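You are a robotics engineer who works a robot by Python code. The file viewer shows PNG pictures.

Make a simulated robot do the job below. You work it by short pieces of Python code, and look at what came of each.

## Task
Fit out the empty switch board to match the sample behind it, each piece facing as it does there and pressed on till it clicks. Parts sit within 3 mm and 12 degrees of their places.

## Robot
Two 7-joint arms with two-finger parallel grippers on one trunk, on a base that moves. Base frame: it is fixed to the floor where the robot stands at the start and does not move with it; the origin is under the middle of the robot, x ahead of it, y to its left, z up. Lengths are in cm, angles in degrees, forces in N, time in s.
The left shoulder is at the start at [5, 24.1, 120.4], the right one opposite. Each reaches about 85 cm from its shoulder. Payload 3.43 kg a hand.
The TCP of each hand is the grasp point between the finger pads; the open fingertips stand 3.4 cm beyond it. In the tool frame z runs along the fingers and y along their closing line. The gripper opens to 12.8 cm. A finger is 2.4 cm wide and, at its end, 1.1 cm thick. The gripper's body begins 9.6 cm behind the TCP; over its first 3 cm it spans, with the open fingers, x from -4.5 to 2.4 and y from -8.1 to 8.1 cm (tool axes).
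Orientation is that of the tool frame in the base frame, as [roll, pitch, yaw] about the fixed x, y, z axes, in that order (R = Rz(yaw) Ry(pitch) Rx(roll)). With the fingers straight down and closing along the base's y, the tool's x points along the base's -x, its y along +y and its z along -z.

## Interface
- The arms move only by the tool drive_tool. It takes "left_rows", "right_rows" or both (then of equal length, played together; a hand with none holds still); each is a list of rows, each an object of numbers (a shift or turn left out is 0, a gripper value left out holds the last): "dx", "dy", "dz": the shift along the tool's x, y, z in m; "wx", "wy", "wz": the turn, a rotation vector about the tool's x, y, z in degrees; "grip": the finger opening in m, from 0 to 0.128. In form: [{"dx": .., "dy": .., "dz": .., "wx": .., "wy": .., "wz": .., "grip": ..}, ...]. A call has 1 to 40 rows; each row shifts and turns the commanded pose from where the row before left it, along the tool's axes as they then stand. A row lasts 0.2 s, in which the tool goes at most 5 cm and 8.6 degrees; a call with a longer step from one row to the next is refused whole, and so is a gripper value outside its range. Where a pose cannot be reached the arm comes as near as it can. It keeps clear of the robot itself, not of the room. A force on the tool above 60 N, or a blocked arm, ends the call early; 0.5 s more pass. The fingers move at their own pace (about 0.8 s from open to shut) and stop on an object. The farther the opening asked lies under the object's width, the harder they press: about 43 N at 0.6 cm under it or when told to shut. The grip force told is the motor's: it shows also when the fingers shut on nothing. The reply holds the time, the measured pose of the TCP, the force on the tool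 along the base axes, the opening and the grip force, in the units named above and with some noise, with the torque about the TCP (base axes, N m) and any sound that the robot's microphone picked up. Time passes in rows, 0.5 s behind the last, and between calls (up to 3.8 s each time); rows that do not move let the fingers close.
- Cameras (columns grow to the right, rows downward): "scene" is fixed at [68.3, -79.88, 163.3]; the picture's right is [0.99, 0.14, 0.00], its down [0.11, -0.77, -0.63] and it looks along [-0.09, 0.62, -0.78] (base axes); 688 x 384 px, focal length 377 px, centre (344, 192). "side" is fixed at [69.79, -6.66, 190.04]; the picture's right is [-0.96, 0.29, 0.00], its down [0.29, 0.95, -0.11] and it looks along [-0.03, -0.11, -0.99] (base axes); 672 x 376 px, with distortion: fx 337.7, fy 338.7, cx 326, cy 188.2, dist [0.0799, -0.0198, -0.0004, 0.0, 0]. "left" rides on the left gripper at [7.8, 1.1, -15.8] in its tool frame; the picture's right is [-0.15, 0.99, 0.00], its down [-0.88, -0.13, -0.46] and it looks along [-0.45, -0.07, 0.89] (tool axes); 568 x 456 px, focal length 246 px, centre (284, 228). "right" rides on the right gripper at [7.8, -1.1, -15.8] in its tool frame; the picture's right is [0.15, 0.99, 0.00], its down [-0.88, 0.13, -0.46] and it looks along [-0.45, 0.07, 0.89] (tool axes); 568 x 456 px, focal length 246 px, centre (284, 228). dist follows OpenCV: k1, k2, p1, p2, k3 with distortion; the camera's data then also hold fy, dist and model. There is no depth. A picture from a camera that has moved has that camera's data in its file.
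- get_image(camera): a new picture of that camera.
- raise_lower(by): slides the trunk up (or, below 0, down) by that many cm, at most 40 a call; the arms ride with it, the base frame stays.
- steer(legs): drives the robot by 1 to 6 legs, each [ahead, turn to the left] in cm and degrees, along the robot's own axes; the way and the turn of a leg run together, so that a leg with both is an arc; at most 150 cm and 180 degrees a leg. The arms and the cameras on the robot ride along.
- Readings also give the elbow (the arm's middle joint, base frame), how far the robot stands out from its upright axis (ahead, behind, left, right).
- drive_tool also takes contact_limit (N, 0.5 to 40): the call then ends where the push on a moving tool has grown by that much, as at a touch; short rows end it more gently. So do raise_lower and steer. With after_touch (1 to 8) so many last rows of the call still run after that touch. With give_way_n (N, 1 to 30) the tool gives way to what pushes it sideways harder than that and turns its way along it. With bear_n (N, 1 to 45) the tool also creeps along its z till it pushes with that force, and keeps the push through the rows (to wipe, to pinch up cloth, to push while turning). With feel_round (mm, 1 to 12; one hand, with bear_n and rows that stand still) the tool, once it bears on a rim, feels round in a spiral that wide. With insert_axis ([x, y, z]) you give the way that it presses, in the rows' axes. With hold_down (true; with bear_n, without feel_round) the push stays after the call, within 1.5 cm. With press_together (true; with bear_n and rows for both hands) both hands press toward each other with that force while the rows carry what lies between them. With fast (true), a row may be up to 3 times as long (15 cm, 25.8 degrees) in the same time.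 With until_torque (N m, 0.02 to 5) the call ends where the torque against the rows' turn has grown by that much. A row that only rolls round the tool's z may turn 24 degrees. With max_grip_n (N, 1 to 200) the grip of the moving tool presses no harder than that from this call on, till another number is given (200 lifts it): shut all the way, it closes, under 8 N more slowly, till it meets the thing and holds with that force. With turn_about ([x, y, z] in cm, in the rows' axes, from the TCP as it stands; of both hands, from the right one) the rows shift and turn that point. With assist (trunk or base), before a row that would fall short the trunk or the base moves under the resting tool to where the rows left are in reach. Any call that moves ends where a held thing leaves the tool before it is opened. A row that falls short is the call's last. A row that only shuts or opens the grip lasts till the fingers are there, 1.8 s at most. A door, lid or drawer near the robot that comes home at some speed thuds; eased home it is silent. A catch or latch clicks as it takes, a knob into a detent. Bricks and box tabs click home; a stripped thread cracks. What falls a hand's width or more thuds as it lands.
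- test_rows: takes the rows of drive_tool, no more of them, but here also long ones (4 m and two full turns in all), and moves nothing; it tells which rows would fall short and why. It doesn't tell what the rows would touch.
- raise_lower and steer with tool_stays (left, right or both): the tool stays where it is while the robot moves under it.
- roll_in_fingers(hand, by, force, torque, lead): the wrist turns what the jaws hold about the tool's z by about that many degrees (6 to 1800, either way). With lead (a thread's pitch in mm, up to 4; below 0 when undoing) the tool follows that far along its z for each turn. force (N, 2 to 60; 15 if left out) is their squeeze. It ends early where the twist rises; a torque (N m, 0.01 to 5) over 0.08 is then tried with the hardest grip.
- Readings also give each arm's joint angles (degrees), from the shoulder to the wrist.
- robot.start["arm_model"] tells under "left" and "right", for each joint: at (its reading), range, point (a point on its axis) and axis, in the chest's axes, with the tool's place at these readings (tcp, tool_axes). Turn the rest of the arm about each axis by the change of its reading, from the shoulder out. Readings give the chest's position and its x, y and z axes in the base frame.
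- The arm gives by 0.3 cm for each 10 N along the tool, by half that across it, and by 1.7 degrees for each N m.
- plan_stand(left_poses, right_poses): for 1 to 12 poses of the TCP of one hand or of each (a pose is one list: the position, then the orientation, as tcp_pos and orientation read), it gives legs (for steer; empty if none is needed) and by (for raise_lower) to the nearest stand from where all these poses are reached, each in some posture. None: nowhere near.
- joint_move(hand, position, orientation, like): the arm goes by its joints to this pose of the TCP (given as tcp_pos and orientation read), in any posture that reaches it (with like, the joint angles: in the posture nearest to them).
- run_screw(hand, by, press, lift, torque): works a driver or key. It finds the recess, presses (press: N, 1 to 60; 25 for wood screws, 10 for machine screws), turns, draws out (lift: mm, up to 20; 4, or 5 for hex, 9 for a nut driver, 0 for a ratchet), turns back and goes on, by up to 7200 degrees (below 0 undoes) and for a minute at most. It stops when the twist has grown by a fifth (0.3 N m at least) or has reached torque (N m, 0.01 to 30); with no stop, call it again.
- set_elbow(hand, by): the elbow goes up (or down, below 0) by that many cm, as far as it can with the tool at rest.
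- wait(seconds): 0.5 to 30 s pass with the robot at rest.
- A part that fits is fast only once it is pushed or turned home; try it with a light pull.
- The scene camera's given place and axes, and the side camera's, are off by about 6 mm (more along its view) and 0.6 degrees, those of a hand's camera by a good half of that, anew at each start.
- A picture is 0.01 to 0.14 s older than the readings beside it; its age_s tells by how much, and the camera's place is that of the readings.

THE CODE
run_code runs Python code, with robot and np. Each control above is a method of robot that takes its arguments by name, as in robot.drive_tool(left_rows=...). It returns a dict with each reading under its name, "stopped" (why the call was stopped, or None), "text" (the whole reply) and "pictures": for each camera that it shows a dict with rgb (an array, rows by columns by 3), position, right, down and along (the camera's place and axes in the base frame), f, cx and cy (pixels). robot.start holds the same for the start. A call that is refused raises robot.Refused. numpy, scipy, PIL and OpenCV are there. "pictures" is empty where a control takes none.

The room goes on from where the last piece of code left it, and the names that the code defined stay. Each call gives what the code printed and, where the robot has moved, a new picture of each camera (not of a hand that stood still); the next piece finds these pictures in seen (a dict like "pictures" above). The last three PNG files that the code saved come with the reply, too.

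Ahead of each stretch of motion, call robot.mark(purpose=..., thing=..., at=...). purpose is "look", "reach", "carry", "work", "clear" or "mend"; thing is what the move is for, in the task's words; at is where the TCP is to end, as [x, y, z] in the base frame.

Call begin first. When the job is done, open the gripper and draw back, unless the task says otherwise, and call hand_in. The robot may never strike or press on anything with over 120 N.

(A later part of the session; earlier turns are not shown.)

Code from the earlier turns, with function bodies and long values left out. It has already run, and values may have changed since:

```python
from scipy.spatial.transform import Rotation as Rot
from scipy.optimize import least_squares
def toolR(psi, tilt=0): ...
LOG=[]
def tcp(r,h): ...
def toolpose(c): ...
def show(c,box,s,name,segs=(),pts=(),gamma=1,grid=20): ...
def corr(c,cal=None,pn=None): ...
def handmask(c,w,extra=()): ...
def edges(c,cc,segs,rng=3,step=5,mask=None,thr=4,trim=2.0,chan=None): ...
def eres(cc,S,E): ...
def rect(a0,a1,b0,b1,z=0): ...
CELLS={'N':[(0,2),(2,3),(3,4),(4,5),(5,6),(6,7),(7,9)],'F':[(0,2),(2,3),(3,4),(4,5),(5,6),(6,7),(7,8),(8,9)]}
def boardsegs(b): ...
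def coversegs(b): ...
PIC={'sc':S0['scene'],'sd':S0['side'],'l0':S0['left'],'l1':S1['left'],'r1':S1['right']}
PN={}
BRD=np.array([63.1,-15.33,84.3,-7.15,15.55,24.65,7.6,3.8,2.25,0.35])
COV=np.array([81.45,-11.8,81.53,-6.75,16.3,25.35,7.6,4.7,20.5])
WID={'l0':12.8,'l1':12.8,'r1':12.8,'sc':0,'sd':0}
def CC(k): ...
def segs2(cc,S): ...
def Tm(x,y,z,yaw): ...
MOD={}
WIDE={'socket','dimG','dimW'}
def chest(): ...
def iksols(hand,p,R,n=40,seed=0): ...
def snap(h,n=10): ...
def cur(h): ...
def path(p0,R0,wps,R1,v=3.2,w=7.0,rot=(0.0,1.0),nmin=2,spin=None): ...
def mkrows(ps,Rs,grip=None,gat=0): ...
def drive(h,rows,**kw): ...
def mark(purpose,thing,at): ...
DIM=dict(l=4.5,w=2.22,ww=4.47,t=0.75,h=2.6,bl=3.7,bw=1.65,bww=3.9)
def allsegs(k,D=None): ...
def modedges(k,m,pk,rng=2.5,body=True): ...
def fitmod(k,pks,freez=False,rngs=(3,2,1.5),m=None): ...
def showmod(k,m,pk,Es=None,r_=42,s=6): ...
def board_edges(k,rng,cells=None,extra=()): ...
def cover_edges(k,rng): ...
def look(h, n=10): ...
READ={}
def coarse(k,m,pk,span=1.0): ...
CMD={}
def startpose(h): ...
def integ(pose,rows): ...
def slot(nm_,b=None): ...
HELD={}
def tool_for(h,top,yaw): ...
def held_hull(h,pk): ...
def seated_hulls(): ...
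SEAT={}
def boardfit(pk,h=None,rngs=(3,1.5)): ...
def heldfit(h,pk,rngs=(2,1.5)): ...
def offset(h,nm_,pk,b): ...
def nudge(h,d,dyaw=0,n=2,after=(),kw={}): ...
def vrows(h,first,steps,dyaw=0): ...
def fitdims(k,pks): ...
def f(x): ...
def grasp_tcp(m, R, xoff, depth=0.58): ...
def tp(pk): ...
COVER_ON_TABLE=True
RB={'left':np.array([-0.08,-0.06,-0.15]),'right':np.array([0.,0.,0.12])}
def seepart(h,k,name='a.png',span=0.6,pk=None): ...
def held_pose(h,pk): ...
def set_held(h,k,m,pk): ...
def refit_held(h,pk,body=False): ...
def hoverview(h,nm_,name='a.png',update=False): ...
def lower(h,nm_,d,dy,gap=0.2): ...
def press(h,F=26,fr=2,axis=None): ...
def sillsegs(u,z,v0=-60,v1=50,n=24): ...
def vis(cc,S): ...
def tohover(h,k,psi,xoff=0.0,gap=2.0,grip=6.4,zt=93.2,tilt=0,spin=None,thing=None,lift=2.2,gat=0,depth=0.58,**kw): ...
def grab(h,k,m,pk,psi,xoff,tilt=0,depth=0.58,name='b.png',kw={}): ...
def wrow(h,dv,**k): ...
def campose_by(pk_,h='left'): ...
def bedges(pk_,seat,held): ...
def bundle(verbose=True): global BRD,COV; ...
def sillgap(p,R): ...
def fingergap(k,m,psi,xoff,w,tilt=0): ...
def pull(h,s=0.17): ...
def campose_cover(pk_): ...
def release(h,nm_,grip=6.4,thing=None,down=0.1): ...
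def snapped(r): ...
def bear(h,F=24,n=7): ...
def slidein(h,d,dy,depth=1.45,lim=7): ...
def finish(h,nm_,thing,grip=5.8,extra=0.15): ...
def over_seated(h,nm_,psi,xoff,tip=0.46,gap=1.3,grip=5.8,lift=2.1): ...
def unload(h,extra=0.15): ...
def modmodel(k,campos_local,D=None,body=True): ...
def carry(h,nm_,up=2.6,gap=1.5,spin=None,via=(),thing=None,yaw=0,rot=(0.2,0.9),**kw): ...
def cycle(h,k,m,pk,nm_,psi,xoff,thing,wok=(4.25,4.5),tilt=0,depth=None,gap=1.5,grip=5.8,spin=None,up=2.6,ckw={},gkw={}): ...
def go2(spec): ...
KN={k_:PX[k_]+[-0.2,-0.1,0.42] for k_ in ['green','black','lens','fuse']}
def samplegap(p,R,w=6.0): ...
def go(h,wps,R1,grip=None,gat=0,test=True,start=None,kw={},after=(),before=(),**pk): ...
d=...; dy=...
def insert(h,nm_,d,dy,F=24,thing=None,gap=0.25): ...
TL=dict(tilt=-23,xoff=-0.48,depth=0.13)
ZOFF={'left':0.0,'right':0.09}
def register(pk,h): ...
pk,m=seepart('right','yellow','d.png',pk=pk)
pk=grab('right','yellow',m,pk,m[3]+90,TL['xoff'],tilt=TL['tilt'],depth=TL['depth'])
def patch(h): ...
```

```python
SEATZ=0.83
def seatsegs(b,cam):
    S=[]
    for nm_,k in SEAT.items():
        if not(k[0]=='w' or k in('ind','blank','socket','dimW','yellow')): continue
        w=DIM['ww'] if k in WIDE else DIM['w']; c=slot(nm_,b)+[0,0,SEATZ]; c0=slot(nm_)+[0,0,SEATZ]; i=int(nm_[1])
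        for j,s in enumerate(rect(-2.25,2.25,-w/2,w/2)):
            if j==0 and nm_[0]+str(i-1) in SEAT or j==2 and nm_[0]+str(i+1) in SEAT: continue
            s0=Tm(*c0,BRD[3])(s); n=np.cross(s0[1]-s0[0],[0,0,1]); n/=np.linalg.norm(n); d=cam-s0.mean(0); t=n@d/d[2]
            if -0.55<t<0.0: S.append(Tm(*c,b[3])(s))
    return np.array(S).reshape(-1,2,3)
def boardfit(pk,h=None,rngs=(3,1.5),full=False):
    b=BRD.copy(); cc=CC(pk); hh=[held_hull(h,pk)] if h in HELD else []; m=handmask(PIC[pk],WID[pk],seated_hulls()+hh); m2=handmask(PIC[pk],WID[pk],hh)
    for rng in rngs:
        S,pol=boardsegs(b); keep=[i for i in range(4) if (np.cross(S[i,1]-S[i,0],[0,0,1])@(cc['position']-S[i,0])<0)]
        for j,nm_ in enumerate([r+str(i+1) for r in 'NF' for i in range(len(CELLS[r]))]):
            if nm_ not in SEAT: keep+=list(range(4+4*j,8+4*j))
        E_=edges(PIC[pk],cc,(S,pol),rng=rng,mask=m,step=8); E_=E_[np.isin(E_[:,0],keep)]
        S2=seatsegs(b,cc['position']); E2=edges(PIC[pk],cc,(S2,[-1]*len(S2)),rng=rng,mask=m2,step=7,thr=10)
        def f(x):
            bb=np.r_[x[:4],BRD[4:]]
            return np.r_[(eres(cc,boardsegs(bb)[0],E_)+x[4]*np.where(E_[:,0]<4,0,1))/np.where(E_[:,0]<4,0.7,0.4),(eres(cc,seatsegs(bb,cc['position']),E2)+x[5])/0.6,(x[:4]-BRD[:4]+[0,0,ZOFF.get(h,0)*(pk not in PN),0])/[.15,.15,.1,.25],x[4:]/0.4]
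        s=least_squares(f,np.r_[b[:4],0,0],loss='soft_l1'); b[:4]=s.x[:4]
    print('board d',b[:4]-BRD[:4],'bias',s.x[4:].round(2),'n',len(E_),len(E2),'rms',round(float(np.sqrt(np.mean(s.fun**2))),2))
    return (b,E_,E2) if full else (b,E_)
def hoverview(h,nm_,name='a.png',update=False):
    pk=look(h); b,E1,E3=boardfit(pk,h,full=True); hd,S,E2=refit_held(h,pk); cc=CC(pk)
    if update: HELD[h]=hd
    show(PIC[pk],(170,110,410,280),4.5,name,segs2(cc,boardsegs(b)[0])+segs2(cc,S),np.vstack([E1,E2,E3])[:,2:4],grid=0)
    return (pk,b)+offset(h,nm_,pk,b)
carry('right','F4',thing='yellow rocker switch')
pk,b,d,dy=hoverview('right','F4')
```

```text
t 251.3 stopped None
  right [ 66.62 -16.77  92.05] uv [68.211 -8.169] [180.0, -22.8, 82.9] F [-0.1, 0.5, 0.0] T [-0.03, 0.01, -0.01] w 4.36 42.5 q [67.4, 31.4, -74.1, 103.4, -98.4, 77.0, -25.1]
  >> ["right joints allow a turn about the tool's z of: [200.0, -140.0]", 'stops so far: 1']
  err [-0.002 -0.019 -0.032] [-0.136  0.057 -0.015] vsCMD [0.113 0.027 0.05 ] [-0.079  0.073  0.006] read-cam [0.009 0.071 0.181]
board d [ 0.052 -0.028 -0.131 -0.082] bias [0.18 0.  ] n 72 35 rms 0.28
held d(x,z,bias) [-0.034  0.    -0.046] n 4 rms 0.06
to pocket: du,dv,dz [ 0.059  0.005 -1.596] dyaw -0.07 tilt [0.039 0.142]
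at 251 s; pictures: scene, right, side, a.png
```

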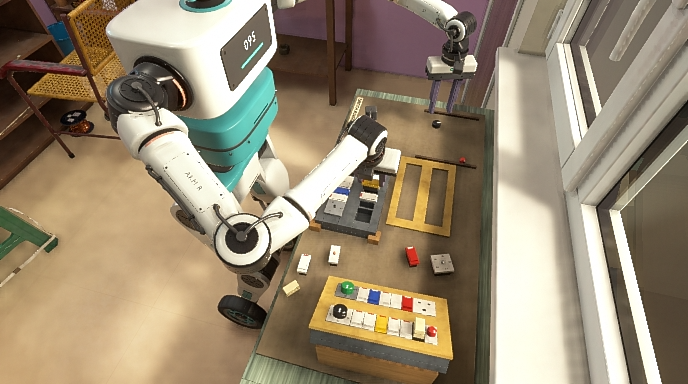

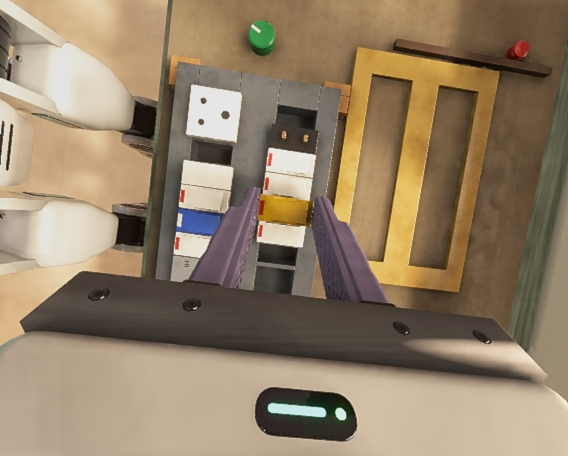

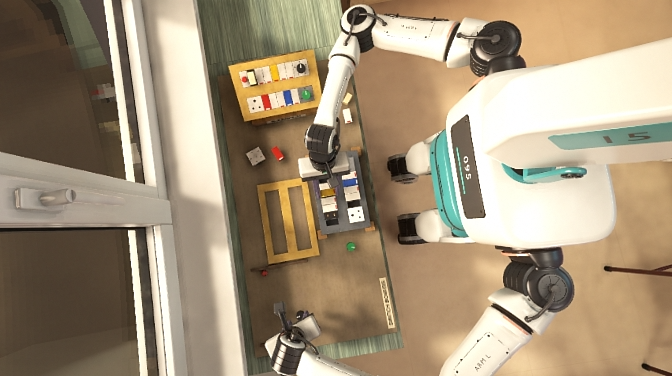

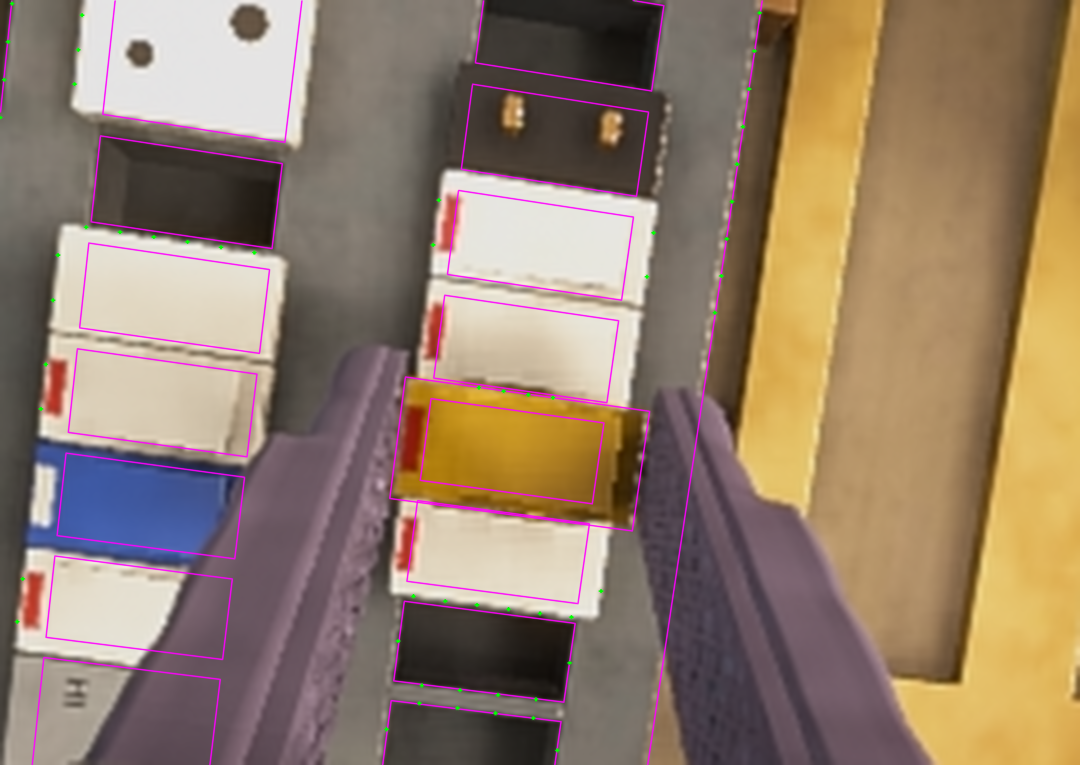

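```python
ok=insert('right','F4',d,dy,thing='yellow rocker switch') and finish('right','F4','yellow rocker switch')
```

```text
t 252.1 stopped None
  right [ 66.63 -16.88  90.72] uv [68.235 -8.277] [-179.9, -22.7, 82.7] F [0.5, -0.7, -0.2] T [-0.01, 0.02, 0.0] w 4.36 43.2 q [66.2, 31.3, -74.8, 102.7, -99.5, 75.7, -25.9]
  >> ["right joints allow a turn about the tool's z of: [200.0, -140.0]", 'stops so far: 1']
board d [ 0.023 -0.045 -0.107 -0.018] bias [ 0.19 -0.02] n 79 43 rms 0.28
held d(x,z,bias) [-0.037  0.    -0.048] n 6 rms 0.11
to pocket: du,dv,dz [-0.007  0.037 -0.263] dyaw -0.04 tilt [0.005 0.17 ]
t 254.1 stopped stopped in row 7 (right hand): the force on the tool changed by as much as was asked; the commanded pose now lies on the row's line, as far along as the tool got
  right [ 66.54 -16.8   90.11] uv [68.135 -8.209] [-179.9, -22.7, 82.7] F [-0.5, -0.5, 1.3] T [-0.03, 0.03, 0.02] w 4.36 43.3 q [65.7, 31.3, -75.1, 102.4, -100.0, 75.3, -26.0]
  >> ["right joints allow a turn about the tool's z of: [200.0, -140.0]", 'stops so far: 1', "stopped in row 7 (right hand): the force on the tool changed by as much as was asked; the commanded pose now lies on the row's line, as far along as the tool got"]
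board d [ 0.047 -0.108  0.098  0.03 ] bias [0.21 0.03] n 80 44 rms 0.38
held d(x,z,bias) [-0.043  0.    -0.037] n 8 rms 0.13
to pocket: du,dv,dz [0.003 0.006 0.17 ] dyaw -0.03 tilt [-0.081  0.282]
t 255.6 stopped None
  right [ 66.6  -16.86  89.21] uv [68.202 -8.261] [179.9, -22.9, 82.8] F [-1.8, -1.1, 4.6] T [0.04, 0.06, 0.02] w 4.36 42.7 q [64.7, 31.2, -75.6, 101.9, -100.9, 74.3, -26.6]
  >> ["right joints allow a turn about the tool's z of: [200.0, -140.0]", 'stops so far: 1']
board d [-0.087 -0.083 -0.037 -0.069] bias [ 0.22 -0.01] n 84 43 rms 0.3
held d(x,z,bias) [-0.032  0.    -0.29 ] n 9 rms 0.32
to pocket: du,dv,dz [ 0.007 -0.025  1.165] dyaw -0.03 tilt [-0.05   0.129]
t 257.2 stopped None
  right [ 66.59 -16.96  88.43] uv [68.205 -8.361] [-180.0, -23.2, 82.9] F [-5.0, -4.7, 24.4] T [-0.04, 0.35, 0.02] w 4.36 43.2 q [64.0, 31.1, -75.8, 101.0, -101.0, 73.5, -27.5]
  >> ["right joints allow a turn about the tool's z of: [230.0, -140.0]", 'heard: snap', 'stops so far: 1']
board d [-0.014 -0.073 -0.168 -0.002] bias [ 0.25 -0.03] n 87 44 rms 0.32
held d(x,z,bias) [-0.001  0.001 -0.783] n 12 rms 0.24
to pocket: du,dv,dz [ 0.006 -0.031  1.765] dyaw -0.09 tilt [-0.03  -0.137]
SNAP tip corner above board 0.13092564570852971
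t 258.1 stopped None
  right [ 66.6  -16.94  88.44] uv [68.213 -8.34 ] [-179.9, -22.9, 82.9] F [0.7, 0.3, 2.1] T [0.03, 0.08, 0.02] w 4.36 42.3 q [64.2, 31.1, -75.8, 101.5, -101.2, 73.8, -27.0]
  >> ["right joints allow a turn about the tool's z of: [220.0, -140.0]", 'stops so far: 1']
  pull force [0.7, 0.3, 2.1]
  rose against the board by 0.005
t 258.9 stopped None
  right [ 66.61 -16.85  88.51] uv [68.211 -8.25 ] [180.0, -22.9, 82.8] F [0.5, 0.0, -0.6] T [-0.01, 0.01, 0.0] w 5.76 0.0 q [64.1, 31.1, -75.9, 101.4, -101.2, 73.7, -27.0]
  >> ["right joints allow a turn about the tool's z of: [220.0, -140.0]", 'stops so far: 1']
at 259 s; pictures: scene, right, side, a.png
```

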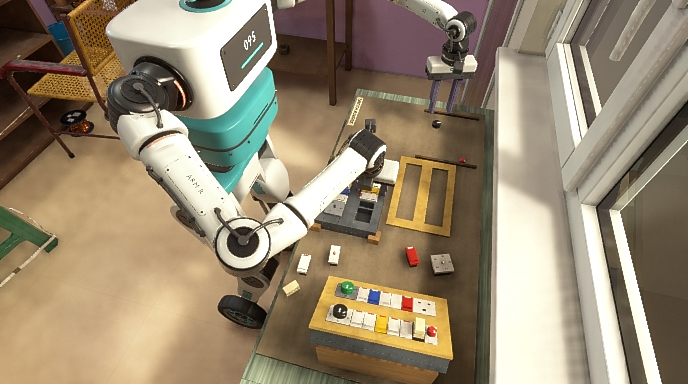

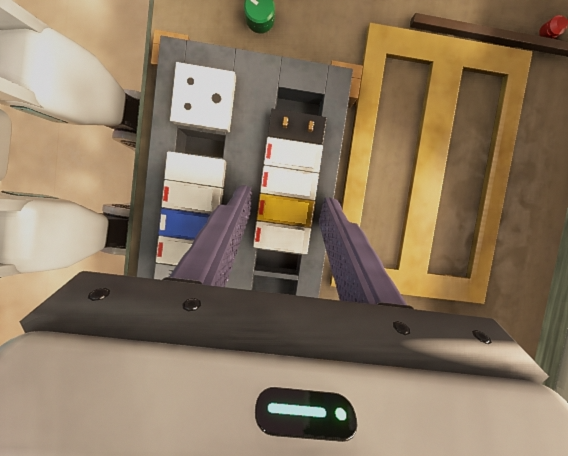

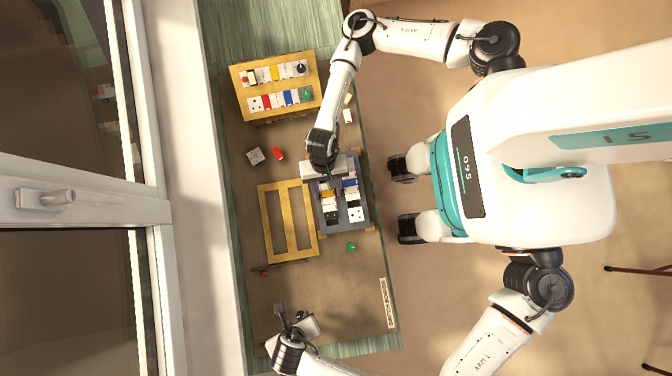

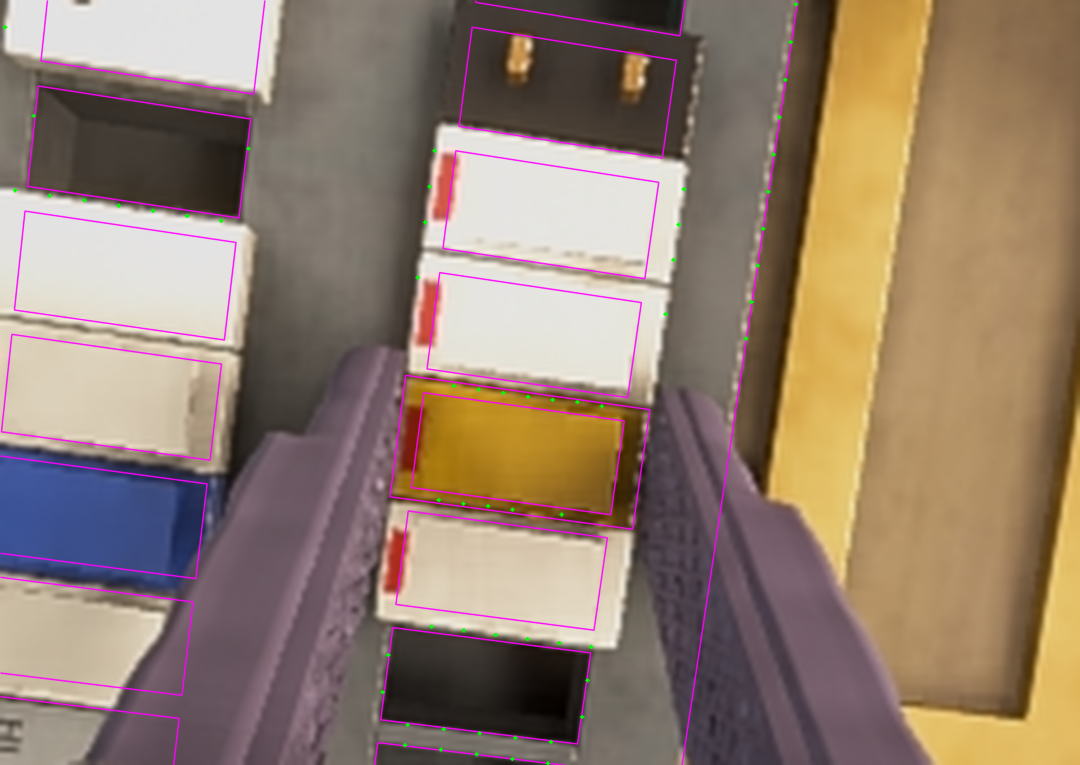

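```python
def slidein(h,d,dy,depth=1.45,lim=10):
    tot=-d[2]+depth; st=[]
    while sum(st)<tot-1e-6:
        s=sum(st)+d[2]; st.append(min(0.16 if s<0.35 else 0.32,tot-sum(st)))
    r=drive(h,vrows(h,[d[0],d[1],0],st,dy),contact_limit=lim); CMD[h]=cur(h); return r
m=MOD['dimW']; TD=dict(tilt=-12,xoff=-0.2,depth=0.36); print(fingergap('dimW',m,m[3],-0.2,6.0,-12))
tohover('right','dimW',m[3],gap=2.4,grip=6.0,zt=93.6,lift=2.8,thing='white regulator',**TD)
pk,m=seepart('right','dimW','d.png')
```

```text
{}
path sill gap 5.3
t 262.7 stopped None
  right [ 84.91 -34.38  89.93] uv [ 88.59  -23.312] [-179.9, -12.1, 13.7] F [0.4, 0.2, 0.1] T [-0.02, -0.02, -0.02] w 5.98 0.0 q [74.4, 22.0, -73.3, 58.3, -109.9, 79.2, 10.6]
  >> ["right joints allow a turn about the tool's z of: [180.0, -180.0]", 'stops so far: 1']
  err [-0.066  0.07  -0.089] [ 0.194 -0.164 -0.038] vsCMD [-0.066  0.07  -0.09 ] [ 0.194 -0.164 -0.038] read-cam [ 0.187 -0.12   0.153]
register [ 0.191 -0.11   0.141 -0.     0.029  0.09 ] n 44
dimW [ 85.296 -34.176  83.92   13.765] d [-0.015 -0.014 -0.     4.175] bias -0.03 n [32] rms 0.11
shift [ 0.014  0.035 -0.     0.175]
at 263 s; pictures: scene, right, side, d.png
```

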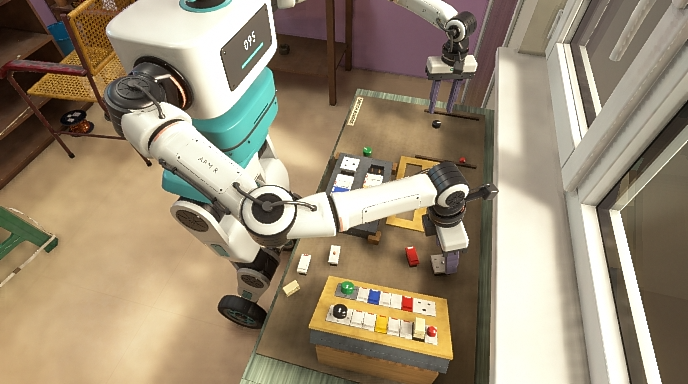

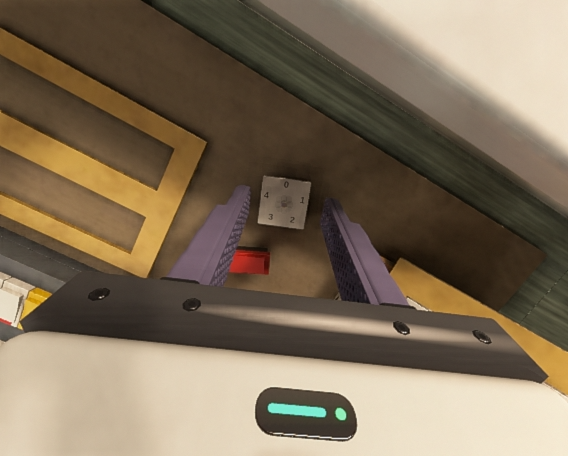

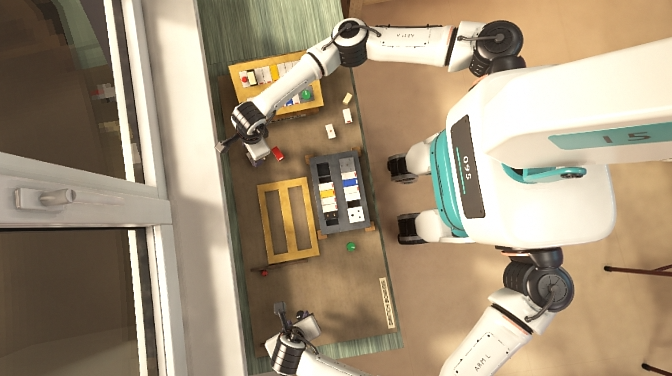

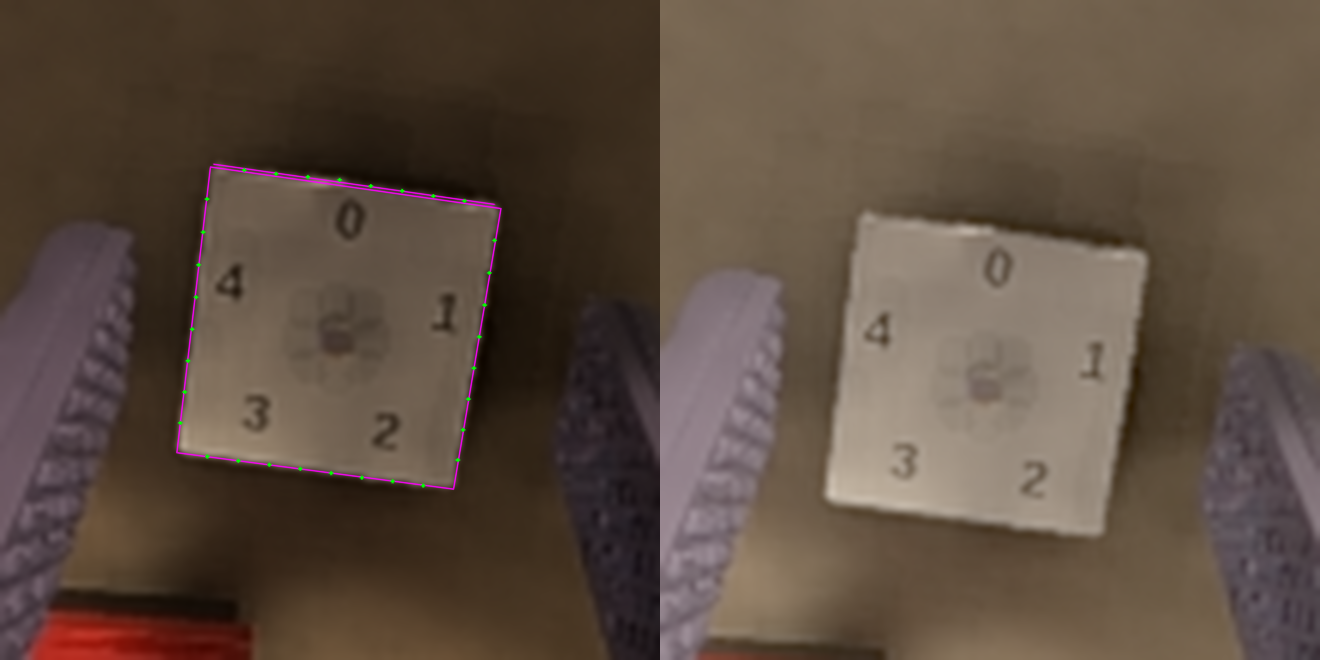

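```python
ok=cycle('right','dimW',m,pk,'F1',m[3],TD['xoff'],'white regulator',tilt=TD['tilt'],depth=TD['depth'],gap=1.2,grip=5.3,wok=(4.2,4.5))
if ok:
    m=MOD['w2']; R=toolR(m[3]+90,-23); print(fingergap('w2',m,m[3]+90,-0.48,5.8,-23))
    tg=grasp_tcp(m,R,-0.48,0.13)
    print('fuse from TCP in tool',R.T@(KN['fuse']-tg))
```

```text
t 264.9 stopped None
  right [ 84.66 -34.41  86.82] uv [ 88.346 -23.374] [-180.0, -12.2, 13.7] F [0.0, 0.3, 0.4] T [0.03, 0.0, 0.01] w 4.29 43.4 q [71.8, 21.3, -74.2, 56.9, -111.0, 76.0, 10.2]
  >> ["right joints allow a turn about the tool's z of: [170.0, -180.0]", 'stops so far: 1']
  err [-0.239  0.105 -0.053] [ 0.206 -0.194 -0.126] vsCMD [-0.11   0.07  -0.003] [ 0.284 -0.259 -0.141] read-cam [ 0.095 -0.218 -0.013]
register [ 0.208 -0.09   0.083 -0.032 -0.008  0.03 ] n 36
held dimW [-0.114  0.     3.041] [180.    -12.237  -0.   ]
held d(x,z,bias) [ 0.002 -0.     0.032] n 16 rms 0.09
held d(x,z,bias) [ 0.    -0.     0.032] n 16 rms 0.09
[-0.111  0.     3.041] tip depth 0.3268087983327206
t 267.9 stopped None
  right [ 65.31 -23.69  91.65] uv [ 67.791 -15.199] [179.7, -12.1, -7.1] F [0.3, -0.6, -0.2] T [-0.01, -0.01, 0.02] w 4.29 42.9 q [68.0, 31.3, -76.1, 114.3, -118.3, 96.6, 74.9]
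  >> ["right joints allow a turn about the tool's z of: [110.0, -250.0]", 'stops so far: 1']
  err [ 0.139 -0.133  0.048] [-0.207  0.134 -0.023] vsCMD [ 0.031 -0.052  0.03 ] [-0.094  0.03  -0.079] read-cam [-0.031  0.123 -0.048]
board d [-0.009  0.007 -0.055 -0.163] bias [ 0.11 -0.19] n 56 9 rms 0.48
held d(x,z,bias) [ 0.01  -0.     0.083] n 16 rms 0.04
to pocket: du,dv,dz [-0.177  0.131 -1.302] dyaw -0.14 tilt [0.107 0.223]
t 268.7 stopped None
  right [ 65.21 -23.63  90.67] uv [ 67.684 -15.153] [179.7, -12.1, -7.1] F [-0.3, 0.1, -1.0] T [0.0, 0.01, -0.01] w 4.29 43.1 q [67.0, 31.2, -77.0, 114.2, -119.6, 95.6, 75.1]
  >> ["right joints allow a turn about the tool's z of: [110.0, -260.0]", 'stops so far: 1']
board d [-0.222 -0.026 -0.167 -0.179] bias [ 0.2  -0.27] n 62 11 rms 0.55
held d(x,z,bias) [ 0.008 -0.     0.088] n 16 rms 0.04
to pocket: du,dv,dz [-0.009  0.011 -0.249] dyaw -0.22 tilt [0.172 0.254]
t 270.9 stopped None
  right [ 65.17 -23.53  88.96] uv [ 67.632 -15.058] [179.7, -12.1, -7.5] F [0.0, -0.8, 0.6] T [-0.04, 0.0, 0.02] w 4.29 43.2 q [65.3, 31.2, -78.3, 113.3, -121.8, 94.0, 75.3]
  >> ["right joints allow a turn about the tool's z of: [110.0, -260.0]", 'stops so far: 1']
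board d [-0.008  0.069 -0.111 -0.088] bias [ 0.25 -0.25] n 67 11 rms 0.4
held d(x,z,bias) [ 0.005 -0.     0.034] n 16 rms 0.04
to pocket: du,dv,dz [0.019 0.013 1.484] dyaw 0.38 tilt [0.057 0.274]
t 272.5 stopped None
  right [ 65.23 -23.7   88.66] uv [ 67.713 -15.219] [180.0, -12.3, -7.6] F [-5.1, -3.0, 23.8] T [0.08, 0.26, 0.02] w 4.29 43.3 q [64.9, 31.3, -78.3, 113.0, -122.3, 93.4, 75.1]
  >> ["right joints allow a turn about the tool's z of: [120.0, -260.0]", 'heard: snap', 'stops so far: 1']
board d [-0.031 -0.018 -0.087 -0.147] bias [ 0.22 -0.27] n 67 10 rms 0.43
held d(x,z,bias) [ 0.004 -0.     0.017] n 16 rms 0.05
to pocket: du,dv,dz [-0.006 -0.003  1.685] dyaw 0.38 tilt [-0.133  0.048]
SNAP tip corner above board 0.2810681720518744
t 273.4 stopped None
  right [ 65.23 -23.7   88.66] uv [ 67.713 -15.219] [-179.9, -12.3, -7.6] F [0.4, -0.8, -1.8] T [0.0, 0.01, -0.03] w 4.29 43.3 q [64.9, 31.5, -78.3, 113.4, -122.3, 93.5, 75.3]
  >> ["right joints allow a turn about the tool's z of: [120.0, -260.0]", 'stops so far: 1']
  pull force [0.4, -0.8, -1.8]
  rose against the board by -0.005
t 274.2 stopped None
  right [ 65.23 -23.71  88.68] uv [ 67.714 -15.229] [-179.9, -12.3, -7.6] F [1.3, -0.5, 0.4] T [0.01, 0.01, 0.01] w 5.32 0.1 q [64.9, 31.5, -78.2, 113.4, -122.3, 93.5, 75.3]
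  >> ["right joints allow a turn about the tool's z of: [120.0, -260.0]", 'stops so far: 1']
{}
fuse from TCP in tool [-2.067  6.155  3.279]
at 274 s; pictures: scene, right, side, b.png, c.png, a.png
```

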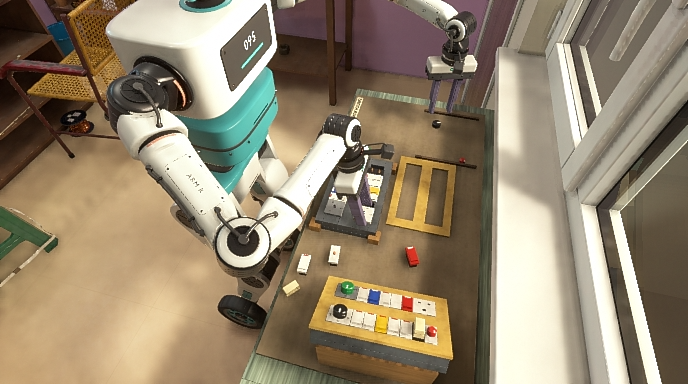

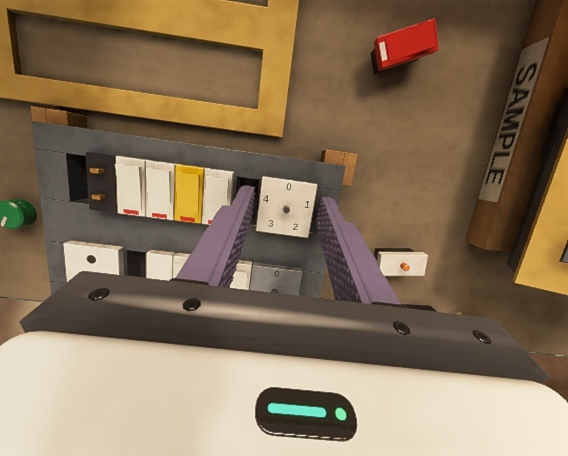

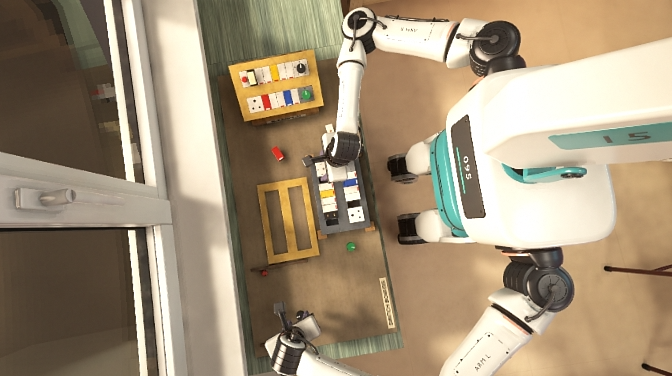

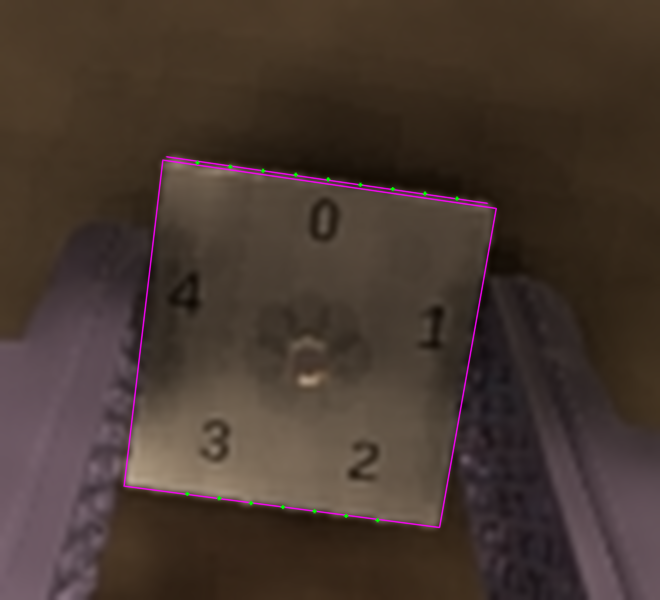

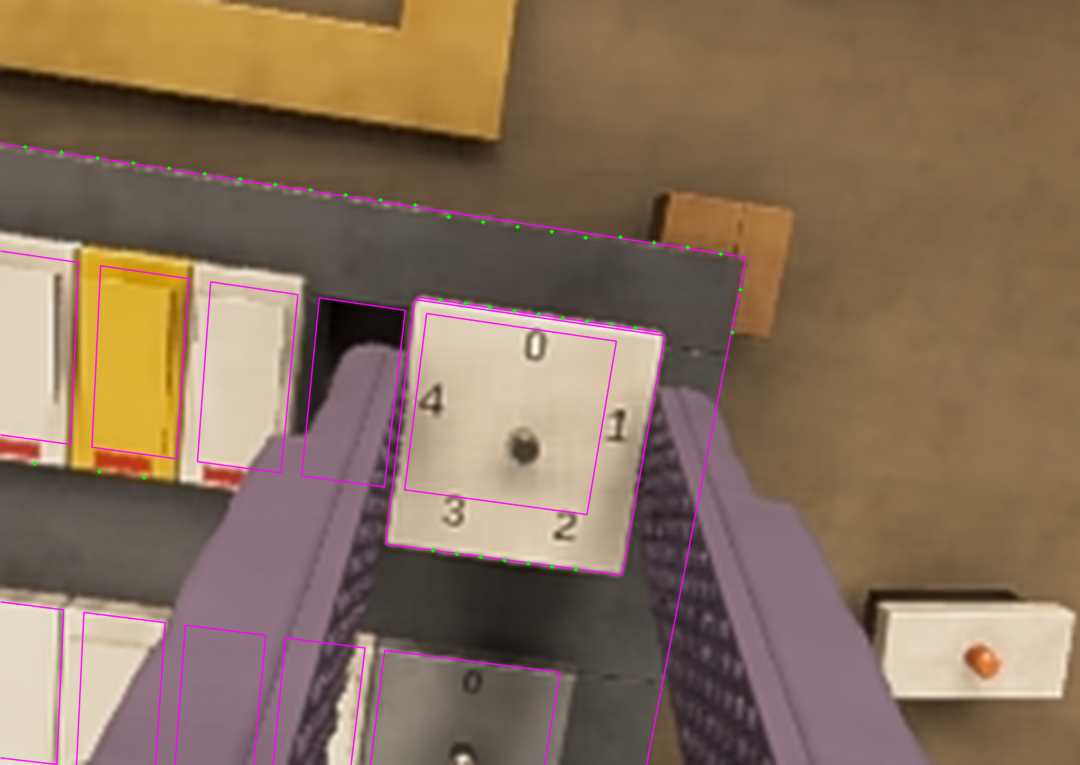

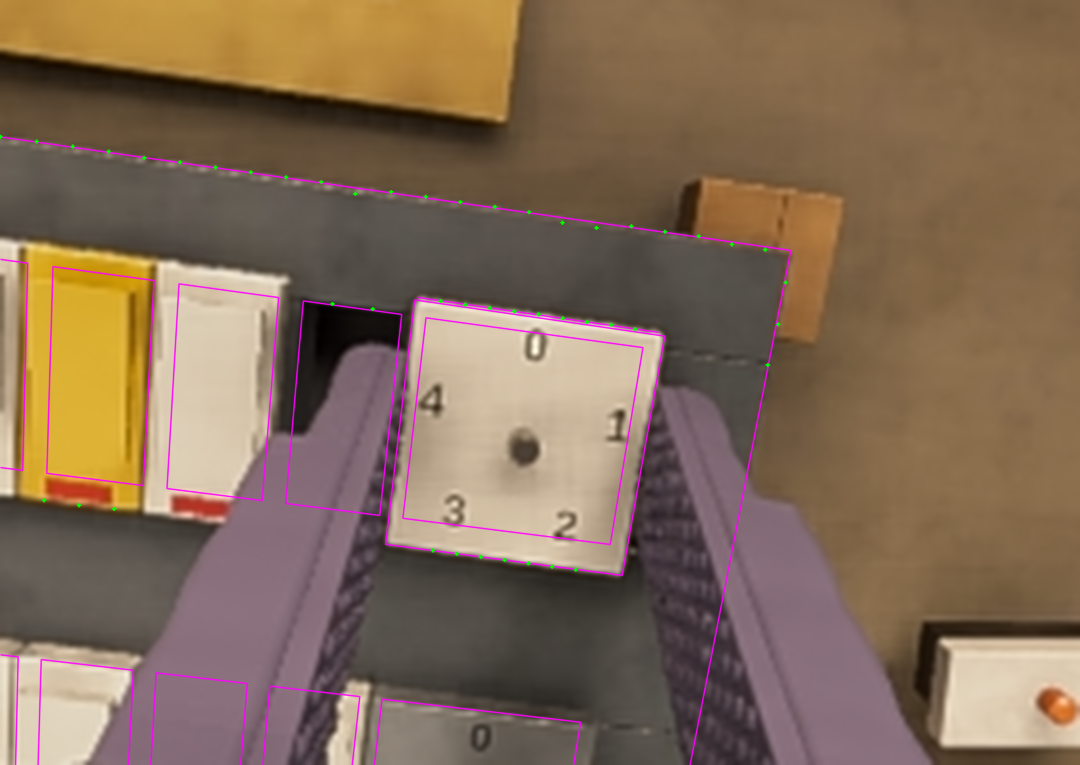

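```python
m=MOD['w2']
tohover('right','w2',m[3]+90,gap=2.2,grip=5.8,zt=93.4,lift=2.8,thing='white rocker switch',**TL)
pk,m=seepart('right','w2','d.png')
```

```text
path sill gap 22.5
TEST: right hand would fall short: row 8, 9, 10 (row 8: joint 4 at its end (1 is at the shoulder); short by 0.8 cm and 1.0 degrees; the last pose is in reach with the trunk moved by -25.0 cm; with assist the robot looks for a place from which the rows are in reach)
Traceback (most recent call last):
  File "code84", line 3, in <module>
    tohover('right','w2',m[3]+90,gap=2.2,grip=5.8,zt=93.4,lift=2.8,thing='white rocker switch',**TL)
    ~~~~~~~^^^^^^^^^^^^^^^^^^^^^^^^^^^^^^^^^^^^^^^^^^^^^^^^^^^^^^^^^^^^^^^^^^^^^^^^^^^^^^^^^^^^^^^^^
  File "code47", line 18, in tohover
    return go(h,wps,R,grip=grip,gat=gat,rot=(0.15 if lift else 0,0.88),spin=spin,after=[{}],**kw)
  File "code76", line 13, in go
    return _go(h,wps,R1,grip,gat,test,(p0,R0),kw,after,before,**pk)
  File "code28", line 18, in go
    if 'every row is in reach' not in t: print('TEST:',t); raise RuntimeError('falls short')
                                                           ^^^^^^^^^^^^^^^^^^^^^^^^^^^^^^^^^
RuntimeError: falls short
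at 274 s; pictures: scene, side
```

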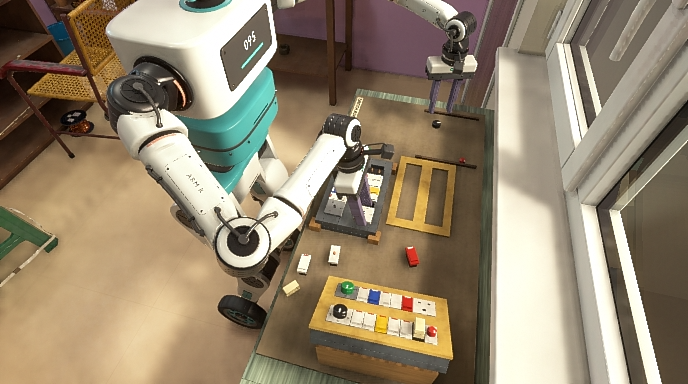

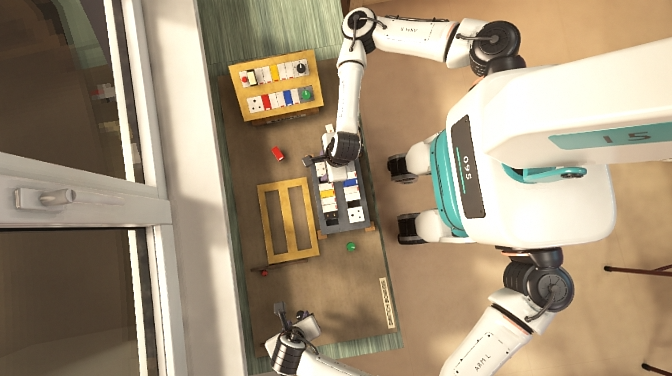

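```python
import inspect
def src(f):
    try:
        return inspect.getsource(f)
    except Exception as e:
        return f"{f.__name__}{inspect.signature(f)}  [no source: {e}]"
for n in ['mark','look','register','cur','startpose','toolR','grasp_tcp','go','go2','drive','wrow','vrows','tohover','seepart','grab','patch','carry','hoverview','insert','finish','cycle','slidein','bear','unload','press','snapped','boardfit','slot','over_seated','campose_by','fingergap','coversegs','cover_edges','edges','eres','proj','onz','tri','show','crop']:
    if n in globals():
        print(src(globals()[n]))
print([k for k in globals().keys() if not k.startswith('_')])
```

```text
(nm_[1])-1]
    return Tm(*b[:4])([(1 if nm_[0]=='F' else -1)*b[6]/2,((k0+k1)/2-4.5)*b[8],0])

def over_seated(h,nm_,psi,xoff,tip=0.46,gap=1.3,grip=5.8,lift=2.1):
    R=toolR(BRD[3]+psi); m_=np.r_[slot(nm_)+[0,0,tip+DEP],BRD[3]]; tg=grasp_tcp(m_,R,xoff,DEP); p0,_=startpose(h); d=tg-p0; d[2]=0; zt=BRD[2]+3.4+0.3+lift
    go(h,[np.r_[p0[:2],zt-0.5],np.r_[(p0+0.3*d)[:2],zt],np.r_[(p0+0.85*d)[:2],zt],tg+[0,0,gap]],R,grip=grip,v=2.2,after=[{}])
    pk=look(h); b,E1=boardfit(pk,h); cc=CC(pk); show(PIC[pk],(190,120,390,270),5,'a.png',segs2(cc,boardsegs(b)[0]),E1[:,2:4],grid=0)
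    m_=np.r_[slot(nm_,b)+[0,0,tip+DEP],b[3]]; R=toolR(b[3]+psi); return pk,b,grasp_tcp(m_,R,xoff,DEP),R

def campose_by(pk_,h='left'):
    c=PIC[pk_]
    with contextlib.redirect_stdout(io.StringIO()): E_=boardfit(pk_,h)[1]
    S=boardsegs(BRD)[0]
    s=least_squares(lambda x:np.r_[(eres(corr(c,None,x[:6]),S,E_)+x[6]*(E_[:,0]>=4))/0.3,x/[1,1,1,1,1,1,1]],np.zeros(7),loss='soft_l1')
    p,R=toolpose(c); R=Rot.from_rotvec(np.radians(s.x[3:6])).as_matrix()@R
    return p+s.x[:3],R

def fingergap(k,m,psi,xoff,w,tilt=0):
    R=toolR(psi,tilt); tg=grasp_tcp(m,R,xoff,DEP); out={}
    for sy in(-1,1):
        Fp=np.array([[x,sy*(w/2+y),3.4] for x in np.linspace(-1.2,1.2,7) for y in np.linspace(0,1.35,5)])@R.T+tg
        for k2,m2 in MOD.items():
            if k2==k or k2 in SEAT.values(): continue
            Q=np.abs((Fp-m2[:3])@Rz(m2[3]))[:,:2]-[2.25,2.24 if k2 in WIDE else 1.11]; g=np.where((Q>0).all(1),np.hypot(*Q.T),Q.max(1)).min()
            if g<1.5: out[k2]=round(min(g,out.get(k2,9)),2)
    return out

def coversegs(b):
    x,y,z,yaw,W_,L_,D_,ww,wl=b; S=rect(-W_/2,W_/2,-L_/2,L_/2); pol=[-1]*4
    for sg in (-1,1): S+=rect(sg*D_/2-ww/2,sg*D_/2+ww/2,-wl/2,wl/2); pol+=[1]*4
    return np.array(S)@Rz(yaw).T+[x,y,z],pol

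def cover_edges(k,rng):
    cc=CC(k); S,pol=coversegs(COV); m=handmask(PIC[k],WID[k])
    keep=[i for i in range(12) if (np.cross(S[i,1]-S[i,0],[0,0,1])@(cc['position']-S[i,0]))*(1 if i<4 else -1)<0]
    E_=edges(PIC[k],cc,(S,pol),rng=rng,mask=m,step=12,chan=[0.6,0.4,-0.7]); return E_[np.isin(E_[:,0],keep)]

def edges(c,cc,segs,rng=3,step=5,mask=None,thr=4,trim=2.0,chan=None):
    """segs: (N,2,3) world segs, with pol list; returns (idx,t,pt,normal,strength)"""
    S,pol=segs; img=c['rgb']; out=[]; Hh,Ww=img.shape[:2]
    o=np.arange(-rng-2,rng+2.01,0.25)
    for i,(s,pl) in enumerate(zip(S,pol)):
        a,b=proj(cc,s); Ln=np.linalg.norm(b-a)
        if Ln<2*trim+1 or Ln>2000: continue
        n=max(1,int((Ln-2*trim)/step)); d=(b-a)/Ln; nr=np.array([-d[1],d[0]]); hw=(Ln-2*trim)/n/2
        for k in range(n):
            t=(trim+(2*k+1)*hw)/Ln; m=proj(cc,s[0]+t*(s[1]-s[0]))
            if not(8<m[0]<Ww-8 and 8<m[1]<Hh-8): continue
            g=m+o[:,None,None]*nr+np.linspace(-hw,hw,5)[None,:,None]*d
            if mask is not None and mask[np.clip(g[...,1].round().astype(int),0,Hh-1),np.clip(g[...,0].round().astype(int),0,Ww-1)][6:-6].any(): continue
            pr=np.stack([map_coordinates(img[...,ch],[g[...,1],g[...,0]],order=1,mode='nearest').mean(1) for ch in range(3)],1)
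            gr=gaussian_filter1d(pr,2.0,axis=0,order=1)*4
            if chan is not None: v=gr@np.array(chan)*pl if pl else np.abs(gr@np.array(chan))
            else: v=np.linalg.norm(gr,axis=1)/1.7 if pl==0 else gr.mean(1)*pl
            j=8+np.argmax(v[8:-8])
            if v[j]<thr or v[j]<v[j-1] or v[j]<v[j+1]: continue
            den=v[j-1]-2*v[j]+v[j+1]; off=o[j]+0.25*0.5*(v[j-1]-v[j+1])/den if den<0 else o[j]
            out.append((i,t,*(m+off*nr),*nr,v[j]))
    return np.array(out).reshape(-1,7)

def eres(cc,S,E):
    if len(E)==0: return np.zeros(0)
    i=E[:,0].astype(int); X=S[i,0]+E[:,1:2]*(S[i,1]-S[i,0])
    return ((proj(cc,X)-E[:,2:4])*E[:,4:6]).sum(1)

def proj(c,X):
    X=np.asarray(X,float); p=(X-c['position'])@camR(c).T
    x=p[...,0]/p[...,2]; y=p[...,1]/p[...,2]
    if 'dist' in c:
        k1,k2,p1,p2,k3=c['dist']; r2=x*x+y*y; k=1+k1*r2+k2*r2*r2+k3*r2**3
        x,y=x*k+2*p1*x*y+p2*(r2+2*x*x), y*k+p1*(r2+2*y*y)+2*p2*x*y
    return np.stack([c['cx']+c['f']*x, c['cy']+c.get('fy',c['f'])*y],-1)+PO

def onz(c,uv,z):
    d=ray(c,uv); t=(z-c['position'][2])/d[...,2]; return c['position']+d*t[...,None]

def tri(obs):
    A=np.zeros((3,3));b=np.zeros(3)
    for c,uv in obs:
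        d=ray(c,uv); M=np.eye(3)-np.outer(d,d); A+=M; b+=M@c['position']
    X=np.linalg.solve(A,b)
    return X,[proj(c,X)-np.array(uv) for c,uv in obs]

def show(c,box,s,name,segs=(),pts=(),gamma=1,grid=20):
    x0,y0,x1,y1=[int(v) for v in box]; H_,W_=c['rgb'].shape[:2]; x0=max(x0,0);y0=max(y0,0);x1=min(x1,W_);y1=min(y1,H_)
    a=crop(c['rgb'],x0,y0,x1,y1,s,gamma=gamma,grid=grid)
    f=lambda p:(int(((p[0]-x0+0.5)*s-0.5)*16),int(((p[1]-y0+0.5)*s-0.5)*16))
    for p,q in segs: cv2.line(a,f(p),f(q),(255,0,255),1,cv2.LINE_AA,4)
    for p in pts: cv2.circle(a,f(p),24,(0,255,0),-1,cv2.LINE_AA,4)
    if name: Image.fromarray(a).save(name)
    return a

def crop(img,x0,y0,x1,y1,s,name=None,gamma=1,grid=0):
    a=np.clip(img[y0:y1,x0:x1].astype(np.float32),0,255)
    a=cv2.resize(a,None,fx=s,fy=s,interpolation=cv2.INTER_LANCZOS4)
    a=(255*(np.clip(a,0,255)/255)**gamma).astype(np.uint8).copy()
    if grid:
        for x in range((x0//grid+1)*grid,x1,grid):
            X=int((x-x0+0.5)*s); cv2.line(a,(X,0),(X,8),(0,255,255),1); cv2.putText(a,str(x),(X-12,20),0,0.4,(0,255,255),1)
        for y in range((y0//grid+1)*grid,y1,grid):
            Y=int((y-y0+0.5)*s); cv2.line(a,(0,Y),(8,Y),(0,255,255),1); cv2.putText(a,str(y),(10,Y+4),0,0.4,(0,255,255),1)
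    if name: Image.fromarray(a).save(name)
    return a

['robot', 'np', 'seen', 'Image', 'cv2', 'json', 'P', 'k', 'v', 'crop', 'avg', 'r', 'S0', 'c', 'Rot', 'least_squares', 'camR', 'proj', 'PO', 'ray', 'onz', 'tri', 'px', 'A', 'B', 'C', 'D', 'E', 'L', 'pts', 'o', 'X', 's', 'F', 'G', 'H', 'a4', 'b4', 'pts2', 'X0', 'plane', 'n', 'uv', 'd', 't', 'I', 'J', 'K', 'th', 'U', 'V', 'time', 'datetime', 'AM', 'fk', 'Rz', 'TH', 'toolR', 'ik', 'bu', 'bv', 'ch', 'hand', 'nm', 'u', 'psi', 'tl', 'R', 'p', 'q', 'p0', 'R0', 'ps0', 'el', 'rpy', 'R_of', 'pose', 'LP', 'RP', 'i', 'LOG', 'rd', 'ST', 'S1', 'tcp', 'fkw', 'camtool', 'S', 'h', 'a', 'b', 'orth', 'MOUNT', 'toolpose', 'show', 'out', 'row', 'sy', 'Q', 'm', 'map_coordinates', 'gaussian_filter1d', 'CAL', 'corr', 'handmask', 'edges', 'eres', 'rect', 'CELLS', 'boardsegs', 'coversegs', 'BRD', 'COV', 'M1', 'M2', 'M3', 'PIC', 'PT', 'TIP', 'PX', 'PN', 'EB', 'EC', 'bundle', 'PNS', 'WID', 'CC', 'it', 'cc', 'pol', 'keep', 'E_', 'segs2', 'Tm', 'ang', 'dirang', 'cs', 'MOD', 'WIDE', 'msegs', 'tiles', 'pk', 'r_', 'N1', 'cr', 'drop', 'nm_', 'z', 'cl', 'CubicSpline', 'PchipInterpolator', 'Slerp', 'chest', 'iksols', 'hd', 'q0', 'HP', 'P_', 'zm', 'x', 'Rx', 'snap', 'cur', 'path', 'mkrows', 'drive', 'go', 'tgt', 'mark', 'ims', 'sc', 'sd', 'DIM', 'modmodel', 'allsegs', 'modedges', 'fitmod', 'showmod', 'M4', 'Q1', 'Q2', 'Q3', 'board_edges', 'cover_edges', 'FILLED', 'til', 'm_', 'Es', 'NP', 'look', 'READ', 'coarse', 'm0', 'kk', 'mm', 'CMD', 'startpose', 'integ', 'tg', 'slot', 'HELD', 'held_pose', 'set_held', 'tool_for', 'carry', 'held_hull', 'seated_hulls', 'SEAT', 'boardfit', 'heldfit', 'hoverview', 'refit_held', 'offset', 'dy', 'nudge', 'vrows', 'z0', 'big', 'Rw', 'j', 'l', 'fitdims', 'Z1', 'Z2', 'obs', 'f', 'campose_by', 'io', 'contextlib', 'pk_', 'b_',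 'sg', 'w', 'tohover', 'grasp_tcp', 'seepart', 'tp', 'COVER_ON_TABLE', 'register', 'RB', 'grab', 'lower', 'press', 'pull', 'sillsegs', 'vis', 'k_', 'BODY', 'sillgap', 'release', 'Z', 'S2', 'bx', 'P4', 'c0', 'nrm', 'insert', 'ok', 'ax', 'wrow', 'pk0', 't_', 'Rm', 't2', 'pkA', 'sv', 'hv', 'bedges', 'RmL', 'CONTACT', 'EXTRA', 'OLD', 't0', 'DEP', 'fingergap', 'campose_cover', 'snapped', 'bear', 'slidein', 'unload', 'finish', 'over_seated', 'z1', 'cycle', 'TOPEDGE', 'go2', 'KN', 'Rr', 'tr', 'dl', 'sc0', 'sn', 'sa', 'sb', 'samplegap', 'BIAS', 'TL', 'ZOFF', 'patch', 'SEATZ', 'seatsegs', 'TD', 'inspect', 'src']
at 274 s; pictures: none, as the robot has not moved
```

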